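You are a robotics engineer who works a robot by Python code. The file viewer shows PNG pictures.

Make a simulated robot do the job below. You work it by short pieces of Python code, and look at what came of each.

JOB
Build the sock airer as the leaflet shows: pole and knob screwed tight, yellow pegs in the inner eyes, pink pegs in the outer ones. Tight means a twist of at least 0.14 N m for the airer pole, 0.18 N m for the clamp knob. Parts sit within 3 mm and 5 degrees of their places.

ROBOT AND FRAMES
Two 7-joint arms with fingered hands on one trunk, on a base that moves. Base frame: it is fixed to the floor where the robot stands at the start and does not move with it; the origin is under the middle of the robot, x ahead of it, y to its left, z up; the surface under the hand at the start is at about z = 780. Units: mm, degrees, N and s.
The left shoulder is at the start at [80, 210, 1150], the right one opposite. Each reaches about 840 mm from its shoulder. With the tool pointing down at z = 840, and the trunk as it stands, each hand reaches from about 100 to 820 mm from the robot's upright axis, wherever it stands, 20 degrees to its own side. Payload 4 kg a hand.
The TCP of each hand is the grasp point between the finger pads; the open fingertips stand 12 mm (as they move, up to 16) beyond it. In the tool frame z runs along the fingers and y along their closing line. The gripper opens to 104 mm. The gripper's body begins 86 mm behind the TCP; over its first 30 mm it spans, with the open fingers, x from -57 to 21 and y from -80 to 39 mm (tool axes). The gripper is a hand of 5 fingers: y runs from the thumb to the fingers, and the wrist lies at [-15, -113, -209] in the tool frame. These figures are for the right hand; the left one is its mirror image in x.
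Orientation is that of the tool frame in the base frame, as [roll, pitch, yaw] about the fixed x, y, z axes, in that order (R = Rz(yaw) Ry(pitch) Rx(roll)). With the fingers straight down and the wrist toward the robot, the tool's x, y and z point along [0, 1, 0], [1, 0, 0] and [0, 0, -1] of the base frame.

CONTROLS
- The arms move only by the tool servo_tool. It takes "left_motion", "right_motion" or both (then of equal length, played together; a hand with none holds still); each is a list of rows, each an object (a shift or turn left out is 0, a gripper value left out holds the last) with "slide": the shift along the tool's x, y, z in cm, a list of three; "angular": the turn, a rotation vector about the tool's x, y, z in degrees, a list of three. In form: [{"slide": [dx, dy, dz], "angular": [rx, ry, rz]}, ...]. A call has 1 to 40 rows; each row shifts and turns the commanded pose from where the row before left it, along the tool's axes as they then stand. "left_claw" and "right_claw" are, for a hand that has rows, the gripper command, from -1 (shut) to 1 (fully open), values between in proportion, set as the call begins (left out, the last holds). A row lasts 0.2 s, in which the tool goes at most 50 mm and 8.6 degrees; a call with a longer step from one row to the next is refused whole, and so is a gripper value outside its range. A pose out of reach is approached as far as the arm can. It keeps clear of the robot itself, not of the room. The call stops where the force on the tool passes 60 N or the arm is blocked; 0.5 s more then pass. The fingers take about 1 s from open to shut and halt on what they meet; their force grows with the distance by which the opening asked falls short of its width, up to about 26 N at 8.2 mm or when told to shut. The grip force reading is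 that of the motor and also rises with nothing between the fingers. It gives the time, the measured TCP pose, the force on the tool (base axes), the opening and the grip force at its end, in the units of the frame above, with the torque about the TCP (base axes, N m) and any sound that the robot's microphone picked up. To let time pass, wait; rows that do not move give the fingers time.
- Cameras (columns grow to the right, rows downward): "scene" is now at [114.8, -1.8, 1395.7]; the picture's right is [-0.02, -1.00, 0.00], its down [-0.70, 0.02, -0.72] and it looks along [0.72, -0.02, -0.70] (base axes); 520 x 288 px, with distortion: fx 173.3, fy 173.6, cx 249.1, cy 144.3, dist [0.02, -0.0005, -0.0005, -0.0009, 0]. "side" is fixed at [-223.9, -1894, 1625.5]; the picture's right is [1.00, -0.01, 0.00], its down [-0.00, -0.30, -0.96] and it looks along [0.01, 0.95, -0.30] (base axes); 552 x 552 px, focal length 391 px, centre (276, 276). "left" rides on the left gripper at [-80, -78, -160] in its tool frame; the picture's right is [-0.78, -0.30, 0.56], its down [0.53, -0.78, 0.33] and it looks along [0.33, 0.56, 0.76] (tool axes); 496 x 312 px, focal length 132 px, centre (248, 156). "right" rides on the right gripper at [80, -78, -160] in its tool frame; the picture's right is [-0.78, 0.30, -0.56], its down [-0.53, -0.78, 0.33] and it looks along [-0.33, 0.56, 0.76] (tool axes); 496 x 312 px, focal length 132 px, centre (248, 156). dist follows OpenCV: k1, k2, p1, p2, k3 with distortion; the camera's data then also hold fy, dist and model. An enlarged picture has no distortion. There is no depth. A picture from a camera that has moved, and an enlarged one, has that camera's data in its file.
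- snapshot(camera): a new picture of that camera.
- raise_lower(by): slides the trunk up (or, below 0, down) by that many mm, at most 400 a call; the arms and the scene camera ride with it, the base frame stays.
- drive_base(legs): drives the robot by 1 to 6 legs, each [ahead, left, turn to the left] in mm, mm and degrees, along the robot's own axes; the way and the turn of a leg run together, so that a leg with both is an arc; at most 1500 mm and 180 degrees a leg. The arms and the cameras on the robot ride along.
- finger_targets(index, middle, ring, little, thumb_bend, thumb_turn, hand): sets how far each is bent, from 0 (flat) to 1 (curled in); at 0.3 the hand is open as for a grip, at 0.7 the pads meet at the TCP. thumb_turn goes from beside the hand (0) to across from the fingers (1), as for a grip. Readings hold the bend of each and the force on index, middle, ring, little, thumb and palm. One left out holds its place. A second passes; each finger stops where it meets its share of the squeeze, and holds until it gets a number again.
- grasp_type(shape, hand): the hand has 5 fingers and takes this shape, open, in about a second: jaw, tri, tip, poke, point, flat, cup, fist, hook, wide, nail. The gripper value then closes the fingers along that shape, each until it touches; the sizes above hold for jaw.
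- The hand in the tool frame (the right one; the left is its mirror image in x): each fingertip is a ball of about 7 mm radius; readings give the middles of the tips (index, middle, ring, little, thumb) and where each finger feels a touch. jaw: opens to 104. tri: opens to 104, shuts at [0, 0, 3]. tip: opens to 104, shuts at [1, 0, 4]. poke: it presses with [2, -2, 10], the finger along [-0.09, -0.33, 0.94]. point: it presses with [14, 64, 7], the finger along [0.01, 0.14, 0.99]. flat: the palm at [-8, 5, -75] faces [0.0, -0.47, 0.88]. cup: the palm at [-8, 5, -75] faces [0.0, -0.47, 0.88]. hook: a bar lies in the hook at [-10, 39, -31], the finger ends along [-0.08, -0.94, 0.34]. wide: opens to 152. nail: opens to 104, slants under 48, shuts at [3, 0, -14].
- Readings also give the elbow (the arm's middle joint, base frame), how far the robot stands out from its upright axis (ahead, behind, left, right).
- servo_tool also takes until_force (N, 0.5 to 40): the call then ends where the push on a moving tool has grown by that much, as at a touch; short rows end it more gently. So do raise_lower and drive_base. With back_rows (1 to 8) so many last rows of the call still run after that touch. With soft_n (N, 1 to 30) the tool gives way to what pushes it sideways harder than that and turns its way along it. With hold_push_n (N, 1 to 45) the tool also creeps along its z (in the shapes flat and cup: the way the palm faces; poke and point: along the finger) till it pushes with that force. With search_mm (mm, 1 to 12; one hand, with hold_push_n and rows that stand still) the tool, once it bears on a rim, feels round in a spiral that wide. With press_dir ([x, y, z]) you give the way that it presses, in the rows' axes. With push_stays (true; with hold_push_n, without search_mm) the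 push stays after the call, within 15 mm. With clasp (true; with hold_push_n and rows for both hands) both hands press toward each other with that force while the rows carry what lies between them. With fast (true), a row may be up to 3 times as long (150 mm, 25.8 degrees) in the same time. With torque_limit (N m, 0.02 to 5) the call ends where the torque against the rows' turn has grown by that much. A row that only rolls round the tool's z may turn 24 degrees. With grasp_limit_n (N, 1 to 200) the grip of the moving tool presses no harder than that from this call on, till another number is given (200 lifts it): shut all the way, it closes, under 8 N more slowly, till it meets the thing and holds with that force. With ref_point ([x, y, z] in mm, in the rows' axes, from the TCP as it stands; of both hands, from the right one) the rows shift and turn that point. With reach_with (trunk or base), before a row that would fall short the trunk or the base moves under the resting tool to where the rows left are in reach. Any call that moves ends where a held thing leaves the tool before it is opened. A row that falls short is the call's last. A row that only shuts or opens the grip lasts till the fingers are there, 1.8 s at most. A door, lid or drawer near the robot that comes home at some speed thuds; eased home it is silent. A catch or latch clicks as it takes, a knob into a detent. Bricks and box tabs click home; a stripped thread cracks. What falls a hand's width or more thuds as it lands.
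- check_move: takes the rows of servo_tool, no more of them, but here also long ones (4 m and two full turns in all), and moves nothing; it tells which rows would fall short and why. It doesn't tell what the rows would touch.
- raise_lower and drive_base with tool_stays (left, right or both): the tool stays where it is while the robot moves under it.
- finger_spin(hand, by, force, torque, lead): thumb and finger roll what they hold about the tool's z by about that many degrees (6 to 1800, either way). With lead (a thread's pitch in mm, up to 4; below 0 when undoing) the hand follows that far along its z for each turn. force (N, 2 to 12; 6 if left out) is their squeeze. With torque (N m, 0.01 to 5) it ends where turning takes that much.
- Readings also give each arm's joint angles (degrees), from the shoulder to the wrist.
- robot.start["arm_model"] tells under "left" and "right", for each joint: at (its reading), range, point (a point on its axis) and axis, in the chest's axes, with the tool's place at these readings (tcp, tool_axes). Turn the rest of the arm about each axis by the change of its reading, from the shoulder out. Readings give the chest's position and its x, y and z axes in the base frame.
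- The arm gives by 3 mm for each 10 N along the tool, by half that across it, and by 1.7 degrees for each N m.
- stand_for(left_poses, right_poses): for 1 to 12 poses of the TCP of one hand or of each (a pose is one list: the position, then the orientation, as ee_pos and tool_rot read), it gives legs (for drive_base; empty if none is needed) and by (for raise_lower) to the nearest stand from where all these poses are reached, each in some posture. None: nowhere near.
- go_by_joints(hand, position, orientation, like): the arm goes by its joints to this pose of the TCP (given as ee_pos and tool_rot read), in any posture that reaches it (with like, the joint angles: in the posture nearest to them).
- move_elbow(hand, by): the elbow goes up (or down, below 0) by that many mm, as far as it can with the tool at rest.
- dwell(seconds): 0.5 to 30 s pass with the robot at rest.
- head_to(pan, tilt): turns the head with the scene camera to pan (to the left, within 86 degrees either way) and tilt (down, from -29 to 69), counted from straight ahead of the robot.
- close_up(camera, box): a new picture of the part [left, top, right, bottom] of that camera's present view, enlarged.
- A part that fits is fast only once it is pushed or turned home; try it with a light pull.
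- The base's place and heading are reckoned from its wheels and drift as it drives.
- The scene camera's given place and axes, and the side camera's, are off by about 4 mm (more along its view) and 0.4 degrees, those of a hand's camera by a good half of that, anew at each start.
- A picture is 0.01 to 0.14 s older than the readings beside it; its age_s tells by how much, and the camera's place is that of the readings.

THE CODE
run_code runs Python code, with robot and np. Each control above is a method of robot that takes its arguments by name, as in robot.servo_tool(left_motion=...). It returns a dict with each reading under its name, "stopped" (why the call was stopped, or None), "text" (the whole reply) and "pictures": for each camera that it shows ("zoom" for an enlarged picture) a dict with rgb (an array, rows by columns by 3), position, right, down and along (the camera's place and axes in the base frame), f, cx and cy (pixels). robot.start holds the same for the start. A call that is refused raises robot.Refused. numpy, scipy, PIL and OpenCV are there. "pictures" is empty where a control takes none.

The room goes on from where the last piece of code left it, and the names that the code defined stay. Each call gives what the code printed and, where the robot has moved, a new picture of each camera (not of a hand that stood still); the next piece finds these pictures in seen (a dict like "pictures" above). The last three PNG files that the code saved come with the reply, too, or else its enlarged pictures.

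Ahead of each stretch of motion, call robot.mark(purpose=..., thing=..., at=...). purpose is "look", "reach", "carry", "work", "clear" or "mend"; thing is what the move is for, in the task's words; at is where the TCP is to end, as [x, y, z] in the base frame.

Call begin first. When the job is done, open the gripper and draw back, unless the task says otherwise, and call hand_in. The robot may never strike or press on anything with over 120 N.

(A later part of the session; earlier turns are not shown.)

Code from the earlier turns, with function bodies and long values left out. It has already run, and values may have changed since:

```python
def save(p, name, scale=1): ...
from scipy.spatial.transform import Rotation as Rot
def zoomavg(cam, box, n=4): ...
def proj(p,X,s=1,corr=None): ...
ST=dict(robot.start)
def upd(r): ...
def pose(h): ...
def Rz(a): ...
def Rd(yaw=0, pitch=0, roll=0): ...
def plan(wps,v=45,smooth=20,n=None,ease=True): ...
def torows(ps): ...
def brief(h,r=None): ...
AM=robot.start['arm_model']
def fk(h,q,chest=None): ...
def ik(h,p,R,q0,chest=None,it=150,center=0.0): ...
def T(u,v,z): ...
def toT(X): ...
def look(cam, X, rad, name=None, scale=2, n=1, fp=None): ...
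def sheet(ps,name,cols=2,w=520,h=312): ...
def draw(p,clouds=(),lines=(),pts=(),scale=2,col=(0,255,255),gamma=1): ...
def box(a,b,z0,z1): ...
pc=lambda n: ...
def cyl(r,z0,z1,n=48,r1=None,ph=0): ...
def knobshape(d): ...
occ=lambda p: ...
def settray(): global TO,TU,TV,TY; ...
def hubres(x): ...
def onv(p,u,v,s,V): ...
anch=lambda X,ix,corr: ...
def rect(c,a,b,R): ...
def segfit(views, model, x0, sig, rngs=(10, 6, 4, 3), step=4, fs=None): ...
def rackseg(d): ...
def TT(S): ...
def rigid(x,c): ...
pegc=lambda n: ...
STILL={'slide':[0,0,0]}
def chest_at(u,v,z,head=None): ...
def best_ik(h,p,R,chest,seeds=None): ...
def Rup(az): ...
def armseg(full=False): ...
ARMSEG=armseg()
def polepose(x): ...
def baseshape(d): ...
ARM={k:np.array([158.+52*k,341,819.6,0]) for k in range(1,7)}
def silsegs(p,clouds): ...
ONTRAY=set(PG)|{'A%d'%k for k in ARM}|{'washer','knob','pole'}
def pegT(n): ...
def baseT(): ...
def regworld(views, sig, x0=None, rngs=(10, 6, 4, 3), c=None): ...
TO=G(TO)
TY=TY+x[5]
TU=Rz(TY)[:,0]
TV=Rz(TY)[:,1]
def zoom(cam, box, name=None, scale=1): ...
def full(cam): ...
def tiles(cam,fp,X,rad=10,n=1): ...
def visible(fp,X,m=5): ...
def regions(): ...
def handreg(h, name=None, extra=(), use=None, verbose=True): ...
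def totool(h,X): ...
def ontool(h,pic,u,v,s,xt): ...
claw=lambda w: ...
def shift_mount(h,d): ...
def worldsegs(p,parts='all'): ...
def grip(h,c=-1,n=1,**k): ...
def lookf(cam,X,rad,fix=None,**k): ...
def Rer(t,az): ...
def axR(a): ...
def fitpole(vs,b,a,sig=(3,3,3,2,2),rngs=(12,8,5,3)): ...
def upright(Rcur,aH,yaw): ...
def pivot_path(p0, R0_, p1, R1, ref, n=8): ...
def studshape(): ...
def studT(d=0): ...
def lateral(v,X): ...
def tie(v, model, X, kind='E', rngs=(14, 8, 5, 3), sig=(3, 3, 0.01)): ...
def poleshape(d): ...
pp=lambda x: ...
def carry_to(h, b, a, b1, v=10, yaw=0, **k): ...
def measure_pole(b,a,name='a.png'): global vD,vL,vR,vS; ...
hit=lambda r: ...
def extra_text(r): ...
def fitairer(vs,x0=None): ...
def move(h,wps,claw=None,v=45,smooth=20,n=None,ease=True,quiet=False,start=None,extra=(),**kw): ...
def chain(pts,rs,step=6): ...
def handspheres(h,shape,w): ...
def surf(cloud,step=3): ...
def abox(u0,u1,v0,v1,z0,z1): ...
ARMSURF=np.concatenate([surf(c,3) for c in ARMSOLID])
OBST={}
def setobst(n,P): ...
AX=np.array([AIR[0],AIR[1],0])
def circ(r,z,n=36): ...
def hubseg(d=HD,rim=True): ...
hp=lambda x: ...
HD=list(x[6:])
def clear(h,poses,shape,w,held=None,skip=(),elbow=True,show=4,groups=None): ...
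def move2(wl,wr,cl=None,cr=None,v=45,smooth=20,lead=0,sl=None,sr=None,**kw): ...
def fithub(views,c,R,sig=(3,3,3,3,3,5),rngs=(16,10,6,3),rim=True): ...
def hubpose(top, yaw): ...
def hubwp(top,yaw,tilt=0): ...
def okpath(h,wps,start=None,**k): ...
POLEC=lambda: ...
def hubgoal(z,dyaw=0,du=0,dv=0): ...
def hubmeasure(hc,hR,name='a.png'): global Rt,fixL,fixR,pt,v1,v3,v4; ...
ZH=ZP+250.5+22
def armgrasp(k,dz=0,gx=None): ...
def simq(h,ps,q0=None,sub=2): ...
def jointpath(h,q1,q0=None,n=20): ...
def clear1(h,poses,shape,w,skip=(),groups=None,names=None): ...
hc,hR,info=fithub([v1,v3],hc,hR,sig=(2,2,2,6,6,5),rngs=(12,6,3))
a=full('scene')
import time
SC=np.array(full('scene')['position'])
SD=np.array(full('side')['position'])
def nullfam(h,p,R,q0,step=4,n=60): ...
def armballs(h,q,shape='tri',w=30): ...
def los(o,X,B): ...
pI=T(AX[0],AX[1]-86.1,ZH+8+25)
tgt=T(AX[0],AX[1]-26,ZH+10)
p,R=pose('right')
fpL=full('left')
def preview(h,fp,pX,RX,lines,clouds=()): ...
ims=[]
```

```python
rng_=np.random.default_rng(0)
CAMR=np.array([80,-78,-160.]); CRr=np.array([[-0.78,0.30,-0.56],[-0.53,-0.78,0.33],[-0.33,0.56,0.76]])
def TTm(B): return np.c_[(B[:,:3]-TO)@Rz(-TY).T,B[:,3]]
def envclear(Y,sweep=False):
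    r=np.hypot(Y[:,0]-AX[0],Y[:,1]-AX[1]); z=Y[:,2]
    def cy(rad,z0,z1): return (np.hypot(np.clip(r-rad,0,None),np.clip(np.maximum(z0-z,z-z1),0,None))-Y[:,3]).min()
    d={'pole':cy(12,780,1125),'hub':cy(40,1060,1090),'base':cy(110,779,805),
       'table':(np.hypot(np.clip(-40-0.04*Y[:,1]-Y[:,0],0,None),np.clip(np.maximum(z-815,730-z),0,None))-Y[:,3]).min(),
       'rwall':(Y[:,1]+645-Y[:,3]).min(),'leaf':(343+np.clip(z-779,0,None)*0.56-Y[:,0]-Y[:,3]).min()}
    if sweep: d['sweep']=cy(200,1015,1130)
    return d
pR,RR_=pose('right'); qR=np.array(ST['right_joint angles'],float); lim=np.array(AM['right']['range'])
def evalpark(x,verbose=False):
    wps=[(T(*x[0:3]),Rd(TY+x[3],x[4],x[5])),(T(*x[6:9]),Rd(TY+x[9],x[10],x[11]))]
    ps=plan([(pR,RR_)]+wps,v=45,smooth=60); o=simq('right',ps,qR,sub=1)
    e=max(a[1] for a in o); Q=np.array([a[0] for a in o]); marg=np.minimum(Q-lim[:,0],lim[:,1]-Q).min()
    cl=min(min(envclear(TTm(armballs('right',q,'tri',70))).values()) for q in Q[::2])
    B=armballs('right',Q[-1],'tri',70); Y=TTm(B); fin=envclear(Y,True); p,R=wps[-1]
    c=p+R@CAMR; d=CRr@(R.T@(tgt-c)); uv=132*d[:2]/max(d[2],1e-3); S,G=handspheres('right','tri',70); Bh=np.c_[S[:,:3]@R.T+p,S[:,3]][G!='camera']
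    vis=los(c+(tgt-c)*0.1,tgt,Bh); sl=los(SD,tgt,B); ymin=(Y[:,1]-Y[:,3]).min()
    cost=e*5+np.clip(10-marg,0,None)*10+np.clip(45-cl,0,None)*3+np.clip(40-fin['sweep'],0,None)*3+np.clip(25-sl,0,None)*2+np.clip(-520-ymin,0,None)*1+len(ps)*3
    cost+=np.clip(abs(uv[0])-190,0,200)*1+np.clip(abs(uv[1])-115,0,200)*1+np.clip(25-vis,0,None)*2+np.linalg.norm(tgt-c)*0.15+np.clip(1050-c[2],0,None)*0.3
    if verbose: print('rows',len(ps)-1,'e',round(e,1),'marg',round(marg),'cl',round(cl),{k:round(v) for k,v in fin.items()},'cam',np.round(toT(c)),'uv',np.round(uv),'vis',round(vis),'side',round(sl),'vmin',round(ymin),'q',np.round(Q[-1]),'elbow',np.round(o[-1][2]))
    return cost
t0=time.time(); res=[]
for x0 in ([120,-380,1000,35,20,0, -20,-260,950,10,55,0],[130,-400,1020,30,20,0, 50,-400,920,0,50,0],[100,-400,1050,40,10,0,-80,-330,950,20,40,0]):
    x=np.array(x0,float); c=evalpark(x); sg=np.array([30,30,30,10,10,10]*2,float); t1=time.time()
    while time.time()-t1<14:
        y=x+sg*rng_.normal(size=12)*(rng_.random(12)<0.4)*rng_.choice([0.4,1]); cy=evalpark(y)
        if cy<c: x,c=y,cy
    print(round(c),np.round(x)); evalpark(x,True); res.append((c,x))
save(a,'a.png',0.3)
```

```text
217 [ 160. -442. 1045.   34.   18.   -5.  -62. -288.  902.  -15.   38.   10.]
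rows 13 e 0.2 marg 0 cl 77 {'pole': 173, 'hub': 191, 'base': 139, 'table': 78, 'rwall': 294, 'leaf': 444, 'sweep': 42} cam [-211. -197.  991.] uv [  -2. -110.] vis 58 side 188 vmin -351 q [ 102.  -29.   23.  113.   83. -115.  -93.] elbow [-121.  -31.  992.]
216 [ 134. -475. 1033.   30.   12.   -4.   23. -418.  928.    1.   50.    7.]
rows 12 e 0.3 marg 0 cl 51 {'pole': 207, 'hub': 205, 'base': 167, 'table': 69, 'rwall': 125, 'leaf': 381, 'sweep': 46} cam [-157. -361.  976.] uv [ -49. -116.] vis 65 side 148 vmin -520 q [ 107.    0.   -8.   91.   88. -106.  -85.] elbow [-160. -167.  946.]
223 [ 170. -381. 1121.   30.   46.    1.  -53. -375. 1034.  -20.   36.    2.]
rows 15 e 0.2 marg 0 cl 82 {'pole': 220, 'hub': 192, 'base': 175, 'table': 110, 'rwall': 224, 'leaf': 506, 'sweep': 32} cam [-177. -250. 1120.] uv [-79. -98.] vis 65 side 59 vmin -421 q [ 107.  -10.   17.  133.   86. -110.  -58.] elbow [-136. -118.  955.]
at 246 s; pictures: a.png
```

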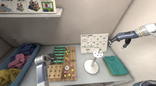

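```python
LB=np.vstack([armballs('left',q) for q in ([-76,81,22,40,-56,-96,51],[-83,71,27,66,-46,-94,16],[-89,70,41,82,-36,-97,-22])])
def selfd(B): return (np.linalg.norm(B[:,None,:3]-LB[None,:,:3],axis=2)-B[:,None,3]-LB[None,:,3]).min()
def evalpark(x,verbose=False):
    wps=[(T(*x[0:3]),Rd(TY+x[3],x[4],x[5])),(T(*x[6:9]),Rd(TY+x[9],x[10],x[11]))]
    ps=plan([(pR,RR_)]+wps,v=45,smooth=60); o=simq('right',ps,qR,sub=1)
    e=max(a[1] for a in o); Q=np.array([a[0] for a in o]); marg=np.minimum(Q-lim[:,0],lim[:,1]-Q).min()
    cl=min(min(envclear(TTm(armballs('right',q,'tri',70))).values()) for q in Q[::2])
    B=armballs('right',Q[-1],'tri',70); Y=TTm(B); fin=envclear(Y,True); p,R=wps[-1]
    c=p+R@CAMR; d=CRr@(R.T@(tgt-c)); uv=132*d[:2]/max(d[2],1e-3); S,G=handspheres('right','tri',70); Bh=np.c_[S[:,:3]@R.T+p,S[:,3]][G!='camera']
    vis=los(c+(tgt-c)*0.1,tgt,Bh); sl=los(SD,tgt,B); ymin=(Y[:,1]-Y[:,3]).min(); sd=selfd(B[B[:,2]<1200])
    cost=e*5+np.clip(4-marg,0,None)*8+np.clip(45-cl,0,None)*3+np.clip(40-fin['sweep'],0,None)*3+np.clip(25-sl,0,None)*2+np.clip(-540-ymin,0,None)*1+len(ps)*3+np.clip(15-Q[-1][1],0,None)*3
    cost+=np.clip(abs(uv[0])-190,0,200)*1+np.clip(abs(uv[1])-115,0,200)*1+np.clip(25-vis,0,None)*2+np.linalg.norm(tgt-c)*0.15+np.clip(1090-c[2],0,None)*0.3+np.clip(30-sd,0,None)*2
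    if verbose: print('rows',len(ps)-1,'e',round(e,1),'marg',round(marg),'cl',round(cl),'self',round(sd),{k:round(v) for k,v in fin.items()},'cam',np.round(toT(c)),'uv',np.round(uv),'vis',round(vis),'side',round(sl),'vmin',round(ymin),'q',np.round(Q[-1]),'elbow',np.round(o[-1][2]))
    return cost
res2=[]
for x0 in [res[1][1],res[2][1],[150,-400,1130,30,30,0,0,-430,1020,10,45,0]]:
    x=np.array(x0,float); c=evalpark(x); sg=np.array([30,30,30,10,10,10]*2,float); t1=time.time()
    while time.time()-t1<17:
        y=x+sg*rng_.normal(size=12)*(rng_.random(12)<0.4)*rng_.choice([0.4,1]); cy=evalpark(y)
        if cy<c: x,c=y,cy
    print(round(c),np.round(x)); evalpark(x,True); res2.append((c,x))
    print(okpath('right',[(T(*x[0:3]),Rd(TY+x[3],x[4],x[5])),(T(*x[6:9]),Rd(TY+x[9],x[10],x[11]))],smooth=60))
save(a,'a.png',0.3)
```

```text
222 [ 148. -400. 1049.   36.   10.  -10.    3. -415.  935.    7.   33.    8.]
rows 10 e 0.1 marg 0 cl 77 self 6 {'pole': 206, 'hub': 205, 'base': 182, 'table': 86, 'rwall': 103, 'leaf': 391, 'sweep': 42} cam [-160. -378. 1036.] uv [ -31. -130.] vis 63 side 124 vmin -542 q [ 107.    7.  -12.   99.   76. -113.  -74.] elbow [-172. -202.  946.]
(True, 10, 'every row is in reach')
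163 [ 173. -348. 1185.   34.   43.    8.  -38. -472. 1055.  -16.   29.   16.]
rows 14 e 0.2 marg 0 cl 77 self 18 {'pole': 251, 'hub': 226, 'base': 222, 'table': 158, 'rwall': 100, 'leaf': 500, 'sweep': 63} cam [-177. -397. 1170.] uv [-128.  -92.] vis 72 side 31 vmin -545 q [ 107.   23.   -2.  108.   81. -113.  -39.] elbow [-192. -278.  962.]
(True, 14, 'every row is in reach')
149 [ 168. -403. 1087.   29.   19.   -2.   14. -449. 1043.   14.   35.  -10.]
rows 10 e 0.3 marg 0 cl 81 self 14 {'pole': 230, 'hub': 202, 'base': 211, 'table': 149, 'rwall': 106, 'leaf': 444, 'sweep': 42} cam [-153. -382. 1117.] uv [ -59. -104.] vis 64 side 29 vmin -539 q [ 107.   18.  -13.  110.   85. -107.  -65.] elbow [-188. -253.  955.]
(True, 10, 'every row is in reach')
at 246 s; pictures: scene, side, a.png
```

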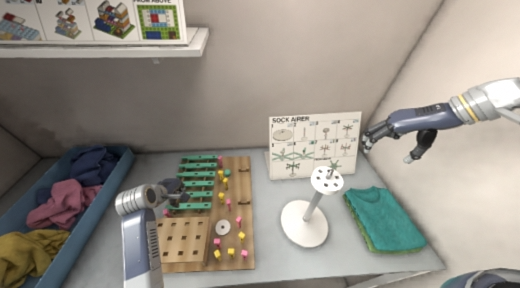

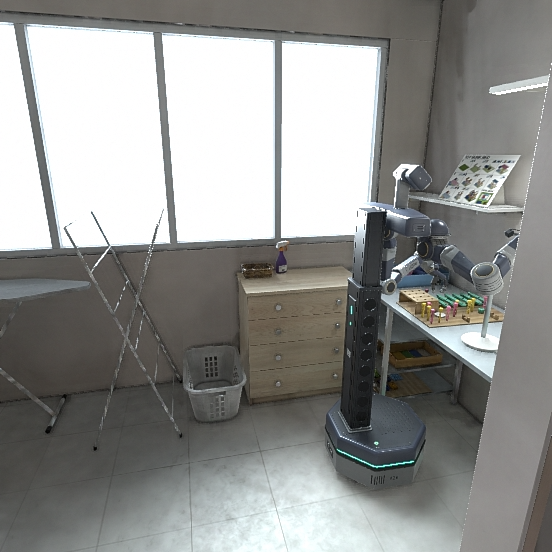

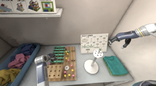

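```python
pt,Rt,fix=handreg('left','b.png')
x=res2[2][1]; wR=[(T(*x[0:3]),Rd(TY+x[3],x[4],x[5])),(T(*x[6:9]),Rd(TY+x[9],x[10],x[11]))]
print(toT(pt),toT(armgrasp(1)[0]),ST['left_fingertips'])
print(clear1('left',[armgrasp(1)],'tri',32,skip=('A1','rails')))
```

```text
left true-read [1.61 0.88 0.96] [ 0.11 -0.    0.02] in tool [ 0.61  1.73 -0.96] {'n': [578, 889, 408], 'med': 0.2, 'sd': array([0.05, 0.05, 0.09, 0.06, 0.03, 0.02])}
[214.42 281.43 870.06] [210.  281.  817.8] [[-8.4, 24.3, 3.9], [8.9, 23.7, 3.9], [24.6, -6.5, -55.0], [36.2, -8.2, -62.0], [-0.1, -24.3, 3.6]]
(3.4, 'A2', 'fingers')
at 246 s; pictures: b.png
```

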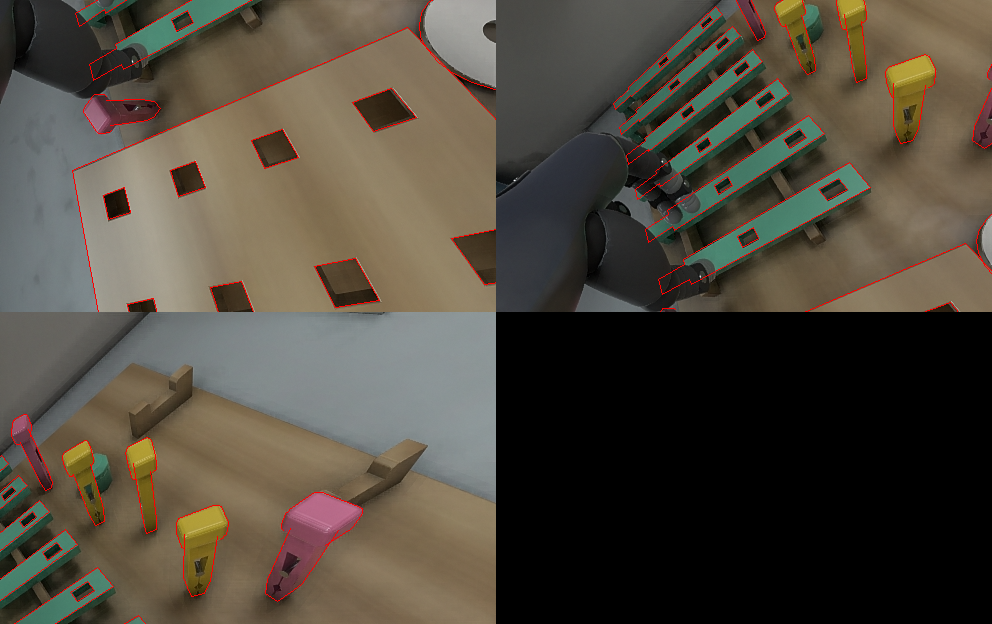

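```python
g=armgrasp(1)
robot.mark(purpose='reach',thing='airer arm 1',at=g[0].tolist())
pl=plan([(pt,Rt),(g[0]+[0,0,25],g[1]),g],v=12,smooth=10); pr=plan([pose('right')]+wR,v=45,smooth=60)
L,Rr=torows(pl),torows(pr); n=max(len(L),len(Rr))
A={'left_motion':L+[STILL]*(n-len(L)),'right_motion':Rr+[STILL]*(n-len(Rr))}
print(len(L),len(Rr),robot.check_move(**A)['text'][:200])
r=upd(robot.servo_tool(**A)); brief('left'); brief('right'); extra_text(r)
pt,Rt,fix=handreg('left','b.png'); print(toT(pt))
```

```text
6 10 every row is in reach
left fingertips at the last pose, as now bent (base frame): [[758.0, 225.0, 812.0], [755.0, 242.0, 812.0], [722.0, 252.0, 871.0], [719.0, 263.0, 878.0], [710.0, 224.0, 813.0]]
ri
left t 248.8 pos [734.1, 227.7, 815.1] rot [-180.0, 0.1, 100.0] F [-0.1, -0.3, 0.7] T [-0.01, 0.0, 0.01] open 31.6 grip 0.1 ff [0.0, 0.0, 0.0, 0.0, 0.0, 0.0] q [-53.2, -5.2, 62.8, 103.0, 10.4, -63.9, -9.1] elbow [341.5, 132.1, 948.6] stopped None
right t 248.8 pos [668.7, -524.0, 1043.9] rot [144.9, 8.2, 108.7] F [-0.2, 0.5, -0.7] T [0.0, 0.01, 0.01] open 71.4 grip 0.1 ff [0.1, 0.1, 0.0, 0.0, 0.0, 0.0] q [105.4, 17.8, -10.3, 109.0, 84.9, -108.1, -65.0] elbow [440.0, -365.0, 957.0] stopped None
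  > left joints allow a turn about the tool's z of: [90.0, -200.0]
  > right joints allow a turn about the tool's z of: [120.0, -20.0]
left true-read [2.95 0.72 0.68] [ 0.07 -0.16 -0.09] in tool [ 0.2   3.04 -0.68] {'n': [498, 872, 540], 'med': 0.27, 'sd': array([0.05, 0.05, 0.08, 0.04, 0.03, 0.02])}
[210.4  279.63 815.78]
at 249 s; pictures: scene, right, left, side, b.png
```

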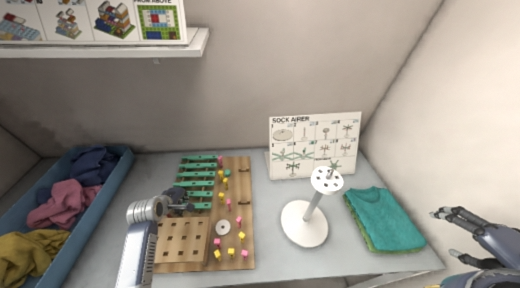

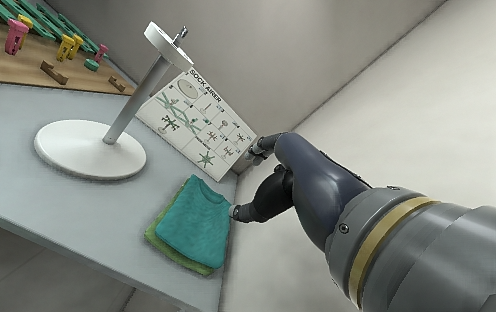

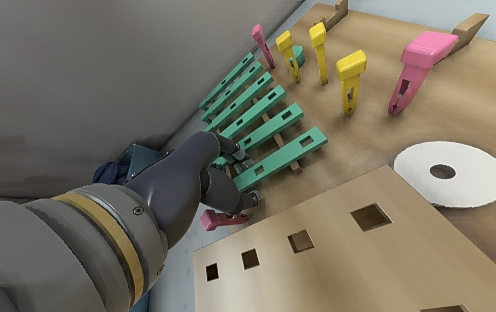

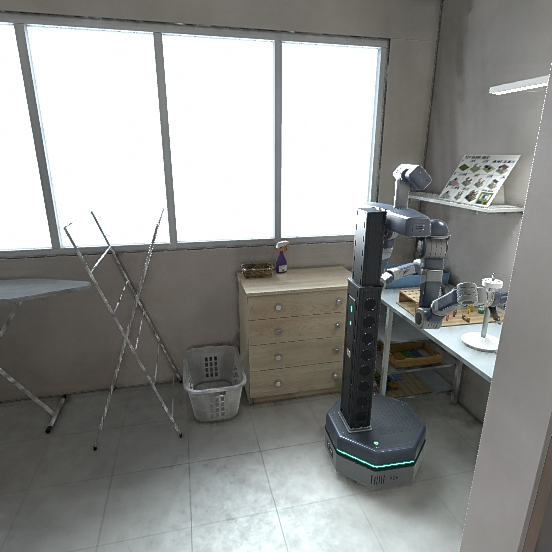

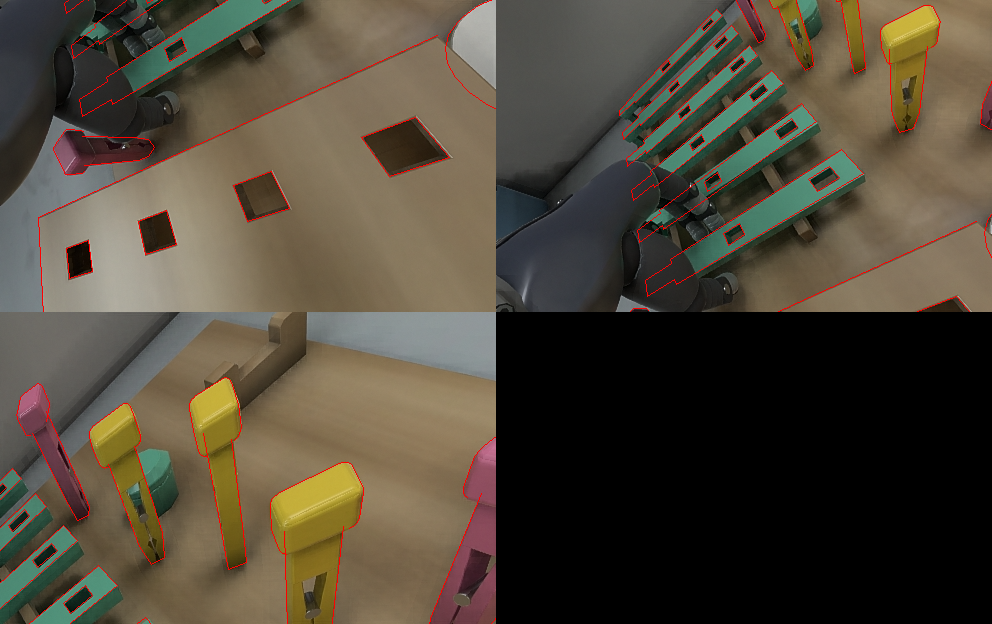

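```python
r=upd(robot.servo_tool(left_motion=[{'slide':[0,0,-0.18],'angular':[0,0,0]}]+[STILL]*3,left_claw=-1,grasp_limit_n=15)); brief('left'); extra_text(r); print(ST['left_fingertips'],r.get('left_touch'))
ONTRAY.discard('A1'); OBST.pop('A1')
pt,Rt,fix=handreg('left'); print(toT(pt))
def armpose(x,o,R): return o+x[:3],Rot.from_rotvec(np.radians(x[3:6])).as_matrix()@R
def armlines(o,R): return ARMSEG@R.T+o
o0=T(*ARM[1][:3]); Ra0=Rz(TY-90)
vL=lookf('left',[o0+Ra0@[60,0,0],o0+Ra0@[174,0,0]],15,fix,n=2)
draw(vL,lines=armlines(o0,Ra0)).save('b.png')
```

```text
left t 250.1 pos [734.5, 227.8, 818.0] rot [-180.0, 0.1, 100.0] F [-0.3, 0.9, -0.5] T [-0.03, 0.01, 0.0] open 17.0 grip 15.1 ff [7.9, 6.9, 0.1, 0.1, 14.8, 0.0] q [-53.1, -4.9, 63.0, 103.3, 10.3, -64.4, -9.4] elbow [340.7, 133.6, 948.4] stopped None
  > left joints allow a turn about the tool's z of: [90.0, -200.0]
[[-8.7, 14.8, 3.9], [7.8, 16.8, 4.1], [24.7, -6.9, -59.0], [36.9, -7.9, -64.6], [0.0, -15.7, 3.4]] [[-8.9, 10.4, 3.9], [7.8, 11.2, 4.1], None, None, [-0.4, -11.3, 3.1]]
left true-read [ 1.95  1.54 -0.5 ] [ 0.14 -0.13 -0.01] in tool [1.18 2.19 0.5 ] {'n': [396, 731, 523], 'med': 0.31, 'sd': array([0.05, 0.05, 0.08, 0.04, 0.03, 0.02])}
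[209.96 280.64 817.5 ]
at 250 s; pictures: scene, left, side, b.png
```

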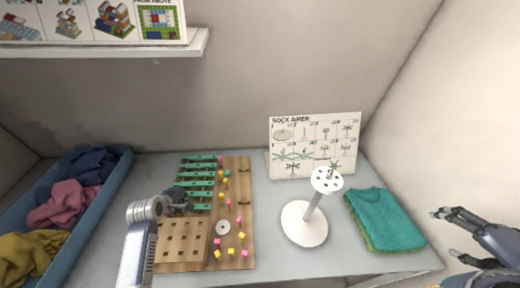

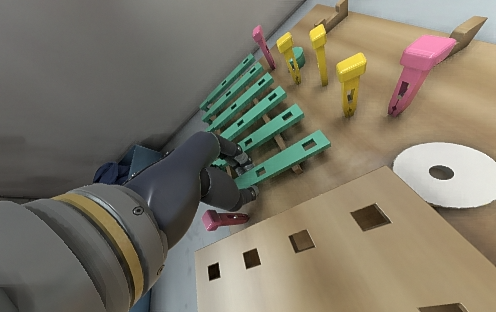

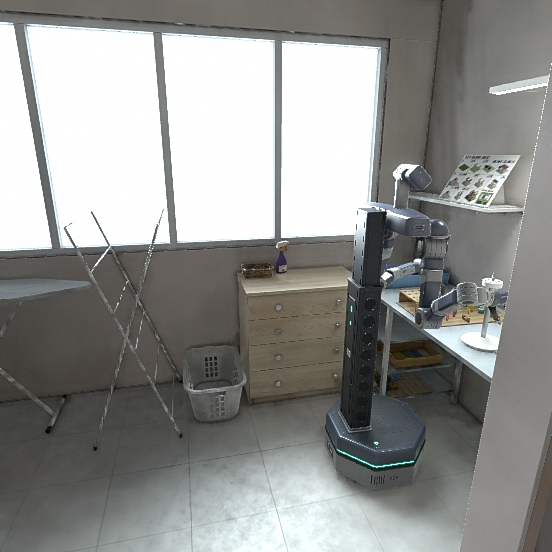

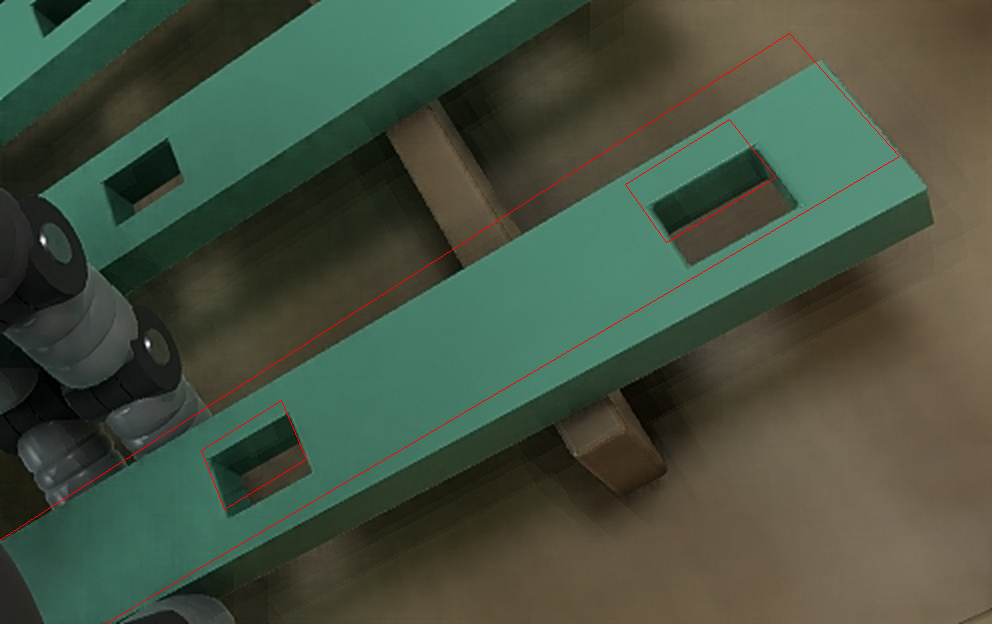

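```python
ARMOUT=np.array([[[70,-11,0],[174,-11,0]],[[174,-11,0],[174,11,0]],[[174,11,0],[70,11,0]]]+ARMSEG[8:].tolist()+[[[75,-11,-10],[174,-11,-10]],[[174,-11,0],[174,-11,-10]]],float)
def arminhand(guess=None,name='b.png',rngs=(30,20,12,6,3,3)):
    # pose of the held arm in the (read) tool frame, from the left camera alone
    p,R=pose('left'); o,Ra=guess if guess is not None else (np.array([60,0,-1.8]),np.array([[-1,0,0],[0,1,0],[0,0,-1.]]))
    c=p+R@(o+Ra@[60,0,-5]); Rw=R@Ra
    v=look('left',[c,c+Rw@[114,0,0]],15,n=2)
    mod=lambda x:(ARMOUT-[60,0,-5])@(Rot.from_rotvec(np.radians(x[3:6])).as_matrix()@Rw).T+c+x[:3]
    x,info=segfit([v],mod,np.zeros(6),[1.5,1.5,1.5,3,3,5],rngs=rngs)
    Rw2=Rot.from_rotvec(np.radians(x[3:6])).as_matrix()@Rw; ow=c+x[:3]-Rw2@[60,0,-5]
    o2,Ra2=R.T@(ow-p),R.T@Rw2
    print('arm in tool',o2,'rot',Rot.from_matrix(Ra2@np.diag([-1,1,-1.])).as_rotvec(degrees=True),info)
    if name: draw(v,lines=mod(x)).save(name)
    return o2,Ra2
AH=arminhand((np.array([60,3,-1.8]),Rz(2.8)@np.diag([-1,1,-1.])))
```

```text
arm in tool [56.53 10.79 17.61] rot [-22.75  -0.33   2.24] {'n': [351], 'med': 0.06, 'sd': array([0.43, 0.19, 0.95, 0.87, 0.37, 0.21])}
at 250 s; pictures: b.png
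```

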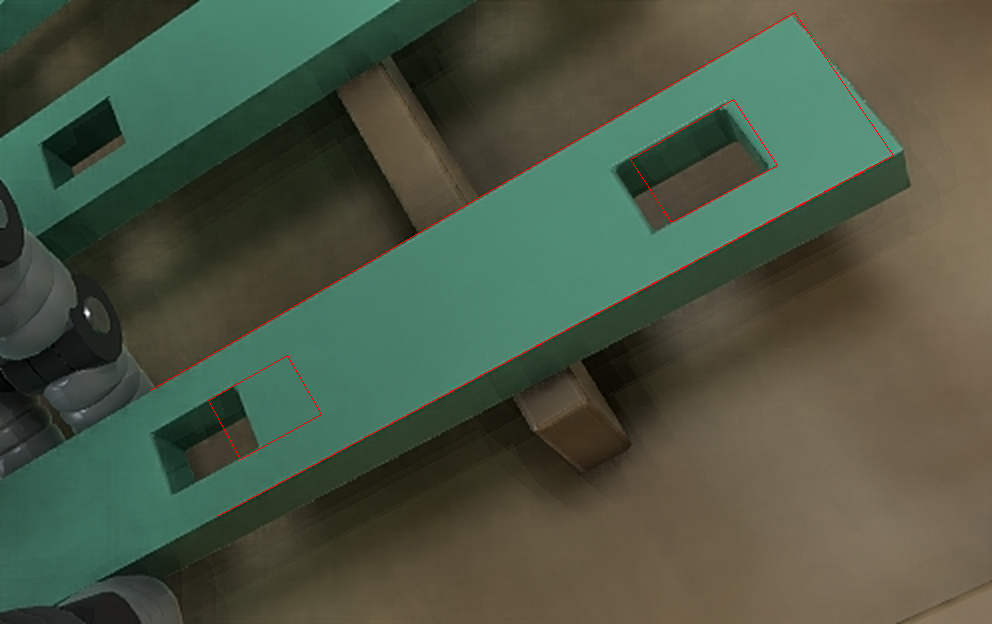

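```python
from scipy.ndimage import gaussian_filter, map_coordinates
def gradim(p,s):
    k='g%.1f'%s
    if k not in p:
        A=np.log(np.asarray(p['rgb'],float)+12); gx=gaussian_filter(A,(s,s,0),order=(0,1,0)); gy=gaussian_filter(A,(s,s,0),order=(1,0,0))
        p[k]=np.stack([(gx*gx).sum(2),(gx*gy).sum(2),(gy*gy).sum(2)])*s*s*6.28
    return p[k]
def edgescore(p,S,s,m=None,cap=0.25):
    uv=proj(p,S); e=uv[:,1]-uv[:,0]; L=np.linalg.norm(e,axis=1)+1e-9; n=np.stack([e[:,1],-e[:,0]],1)/L[:,None]
    t=(np.arange(8)+.5)/8; q=uv[:,None,0]+t[None,:,None]*e[:,None]; G=gradim(p,s)
    g=[map_coordinates(G[i],[q[...,1]-.5,q[...,0]-.5],order=1,mode='constant') for i in range(3)]
    val=np.sqrt(np.clip(g[0]*n[:,0,None]**2+2*g[1]*n[:,0,None]*n[:,1,None]+g[2]*n[:,1,None]**2,0,None))
    return (np.tanh(val/cap).mean(1)*np.sqrt(L)).sum()
def coarse(views,mod,sig,x0=None,n=500,scales=(3,2,1.2),pri=0.01):
    sig=np.array(sig,float); x0=np.zeros(len(sig)) if x0 is None else np.array(x0,float); rg=np.random.default_rng(1)
    md=(lambda x,p:mod(x,p)) if mod.__code__.co_argcount>1 else (lambda x,p:mod(x))
    X=x0+sig*rg.normal(size=(n,len(sig)))*0.9; X[0]=x0
    for j,s in enumerate(scales):
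        base=max(sum(edgescore(p,md(x0,p),s) for p in views),1e-6)
        for it in range(3):
            f=np.array([sum(edgescore(p,md(x,p),s) for p in views)*(1-pri*(((x-x0)/sig)**2).sum()) for x in X]); k=np.argsort(-f)[:8]; E=X[k]
            X=np.vstack([E,np.repeat(E,14,0)+sig*rg.normal(size=(112,len(sig)))*0.3*0.75**(3*j+it)])
    return E[0]
def arminhand(guess=None,name='b.png',sig=(1.5,1.5,1.5,1.5,1,1.5)):
    p,R=pose('left'); o,Ra=guess if guess is not None else (np.array([60,3,-1.8]),Rz(2.8)@np.diag([-1,1,-1.]))
    c=p+R@(o+Ra@[60,0,-5]); Rw=R@Ra
    v=look('left',[c,c+Rw@[114,0,0]],15,n=2)
    mod=lambda x:((ARMOUT-[60,0,-5])@Rot.from_rotvec(np.radians(x[3:6])).as_matrix().T+x[:3])@Rw.T+c
    x=coarse([v],mod,sig); x,info=segfit([v],mod,x,[2,2,2,3,3,5],rngs=(4,3,3))
    Rw2=Rw@Rot.from_rotvec(np.radians(x[3:6])).as_matrix(); ow=c+Rw@x[:3]-Rw2@[60,0,-5]
    o2,Ra2=R.T@(ow-p),R.T@Rw2
    print('arm in tool',o2,'at grip',o2+Ra2@[60,0,-5],'rot',Rot.from_matrix(Ra2@np.diag([-1,1,-1.])).as_rotvec(degrees=True),info)
    if name: draw(v,lines=mod(x)).save(name)
    return o2,Ra2
t0=time.time(); AH=arminhand(); print(time.time()-t0)
```

```text
arm in tool [59.85  1.06 -3.17] at grip [-0.05 -1.19  2.44] rot [1.46 0.61 2.02] {'n': [422], 'med': 0.1, 'sd': array([0.08, 0.25, 0.52, 0.28, 0.48, 0.23])}
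2.0755107402801514
at 250 s; pictures: b.png
```

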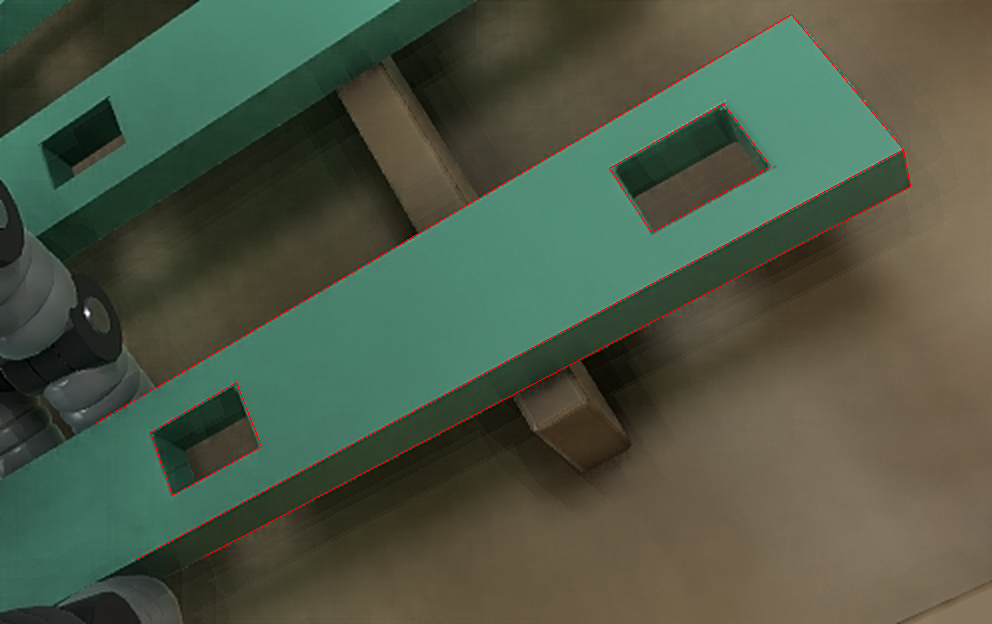

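```python
def socket(hc,hR,az=-90):
    best=None
    for k in range(6):
        d=hR@Rz(60*k)[:,0]; a_=np.degrees(np.arctan2(d@TV,d@TU)); e=(a_-az+180)%360-180
        if best is None or abs(e)<abs(best[0]): best=(e,hc+d*26.1,Rz(TY+a_))
    return best[1],best[2]
def toolfor(o,Ra,AH): R=Ra@AH[1].T; return o-R@AH[0],R
def shrink(AH,f=0.5):
    rv=Rot.from_matrix(AH[1]@np.diag([-1,1,-1.])).as_rotvec()*[f,f,1]; Ra=Rot.from_rotvec(rv).as_matrix()@np.diag([-1,1,-1.])
    return AH[0]+AH[1]@[60,0,-5]-Ra@[60,0,-5],Ra
def carrypath(AH,gap=10):
    s,Rs=socket(hc,hR); pH,RH=toolfor(s+[0,0,30+gap],Rs,AH); p,R=pose('left'); t=toT(p); th=toT(pH)
    return [(p+[0,0,60],R),(T(t[0]-0.15*(t[0]-190),t[1]-8,950),R),(T(min(t[0],230)-15,150,1130),R),(T(175,-60,1160),RH),(T(th[0]+8,th[1]+40,1160),RH),(pH+[0,0,18],RH),(pH,RH)]
AHs=shrink(AH); wps=carrypath(AHs)
ps=plan([pose('left')]+wps,smooth=35); held=ARMSURF@AHs[1].T+AHs[0]
print(len(ps),okpath('left',wps,smooth=35)); clear('left',plan([pose('left')]+wps,v=12,smooth=35)[4:],'tri',20,held=held,show=7,skip=('rails',))
o=simq('left',ps); print(np.round(o[-1][0]),np.round(o[-1][2]),los(SC,tgt,armballs('left',o[-1][0])))
print([np.round(toT(p)).tolist() for p,R in ps])
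```

```text
21 (True, 20, 'every row is in reach')
clear: [('pole', (0.4, 'held', 60)), ('hub', (11.0, 'held', 64)), ('P6', (15.7, 'held', 1)), ('rack', (27.1, 'thumb', 0)), ('Y4', (32.8, 'held', 2)), ('A2', (32.9, 'indextip', 0)), ('table', (41.8, 'held', 0))]
[-77.  81.  26.  39. -61. -95.  54.] [-107.  -54. 1184.] 25.78744706405348
[[208.0, 279.0, 818.0], [208.0, 279.0, 833.0], [207.0, 278.0, 866.0], [206.0, 275.0, 909.0], [205.0, 264.0, 951.0], [202.0, 244.0, 990.0], [200.0, 220.0, 1026.0], [197.0, 196.0, 1062.0], [195.0, 170.0, 1097.0], [192.0, 136.0, 1125.0], [188.0, 95.0, 1137.0], [184.0, 52.0, 1144.0], [181.0, 9.0, 1150.0], [177.0, -34.0, 1156.0], [173.0, -77.0, 1159.0], [169.0, -121.0, 1160.0], [165.0, -164.0, 1160.0], [160.0, -207.0, 1159.0], [155.0, -250.0, 1152.0], [150.0, -277.0, 1135.0], [148.0, -287.0, 1124.0]]
at 250 s; pictures: scene, side
```

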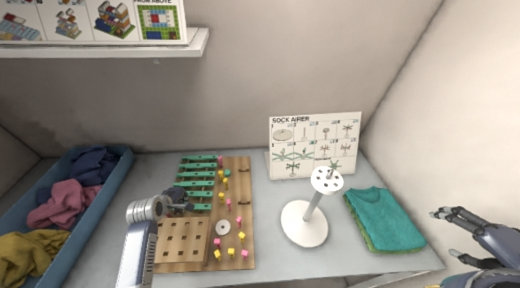

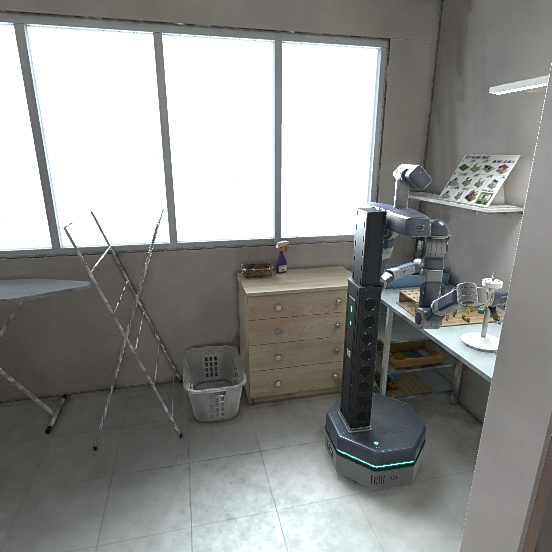

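```python
def carrypath(AH,gap=10):
    s,Rs=socket(hc,hR); pH,RH=toolfor(s+[0,0,30+gap],Rs,AH); p,R=pose('left'); t=toT(p); th=toT(pH)
    return [(p+[0,0,60],R),(T(t[0]-0.15*(t[0]-190),t[1]-8,950),R),(T(min(t[0],230)-10,150,1130),R),(T(190,-60,1160),RH),(T(th[0]+32,th[1]+2,1160),RH),(pH+[0,0,20],RH),(pH,RH)]
wps=carrypath(AHs); o=clear('left',plan([pose('left')]+wps,v=8,smooth=25)[5:],'tri',20,held=held,show=5,skip=('rails',)); print(okpath('left',wps,smooth=25))
assert o[0][1][0]>8
robot.mark(purpose='carry',thing='airer arm 1 to the hub',at=wps[-1][0].tolist())
r=move('left',wps,smooth=25)
```

```text
clear: [('hub', (11.0, 'held', 99)), ('pole', (14.0, 'held', 98)), ('P6', (15.7, 'held', 2)), ('rack', (25.4, 'thumb', 0)), ('A2', (29.6, 'fingers', 0))]
(True, 20, 'every row is in reach')
20 rows; err [ 3.14 -0.11  0.73] [0.09 0.15 0.02]
left t 255.2 pos [776.0, -341.1, 1124.8] rot [179.4, 0.2, 102.5] F [0.9, 0.2, -0.8] T [0.0, -0.01, -0.01] open 16.0 grip 15.4 ff [7.2, 6.7, 0.0, 0.1, 13.9, 0.0] q [-79.9, 82.7, 34.4, 38.7, -69.7, -92.6, 52.3] elbow [467.8, -162.5, 1192.9] stopped None
  > left joints allow a turn about the tool's z of: [130.0, -20.0]
at 255 s; pictures: scene, left, side
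```

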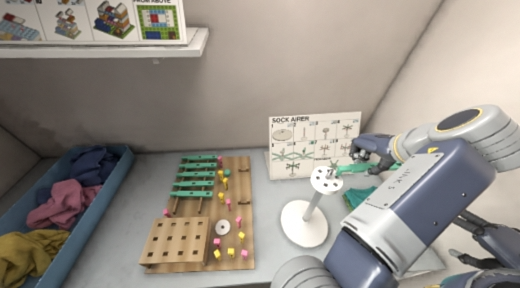

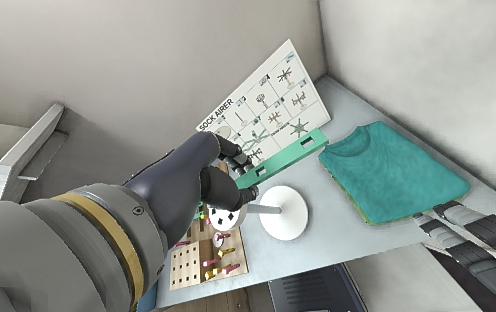

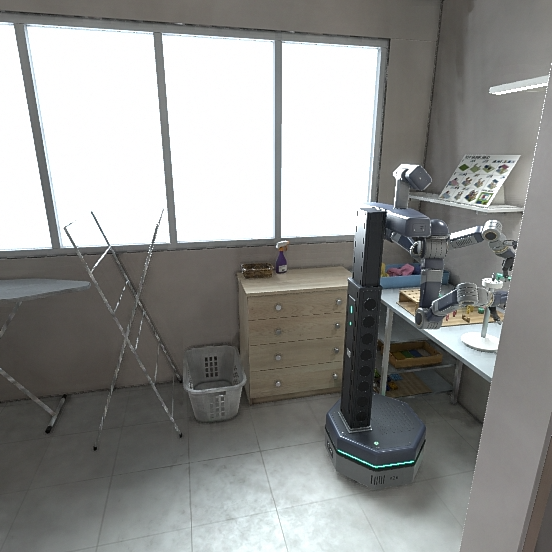

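```python
AH=arminhand(AH,name=None)
p,R=pose('left'); ao,aR=p+R@AH[0],R@AH[1]
X=[hc,ao+aR@[35,0,0],hc-[0,0,15]]
V={c:look(c,X,42,n=3) for c in ('scene','right','side','left')}
TEN=np.array([[[sx*4.5,sy*4.5,-10],[sx*4.5,sy*4.5,-30]] for sx in(-1,1) for sy in(-1,1)]+list(np.array(rect(np.array([0,0,-30.]),9,9,np.eye(3)))))
def ov(v,ao,aR,hc,hR,s=2): return draw(v,lines=list(hubseg(HD)@hR.T+hc)+list(np.vstack([ARMSEG,TEN])@aR.T+ao),scale=s)
ov(V['scene'],ao,aR,hc,hR).save('a.png'); ov(V['right'],ao,aR,hc,hR).save('b.png'); sheet([ov(V['side'],ao,aR,hc,hR,1),ov(V['left'],ao,aR,hc,hR,1)],'c.png',2,620,500)
```

```text
arm in tool [61.34 -1.76 -1.72] at grip [ 1.41 -1.26  4.05] rot [ 0.95  0.72 -0.56] {'n': [412], 'med': 0.26, 'sd': array([0.12, 0.45, 0.89, 0.31, 0.66, 0.33])}
at 255 s; pictures: a.png, b.png, c.png
```

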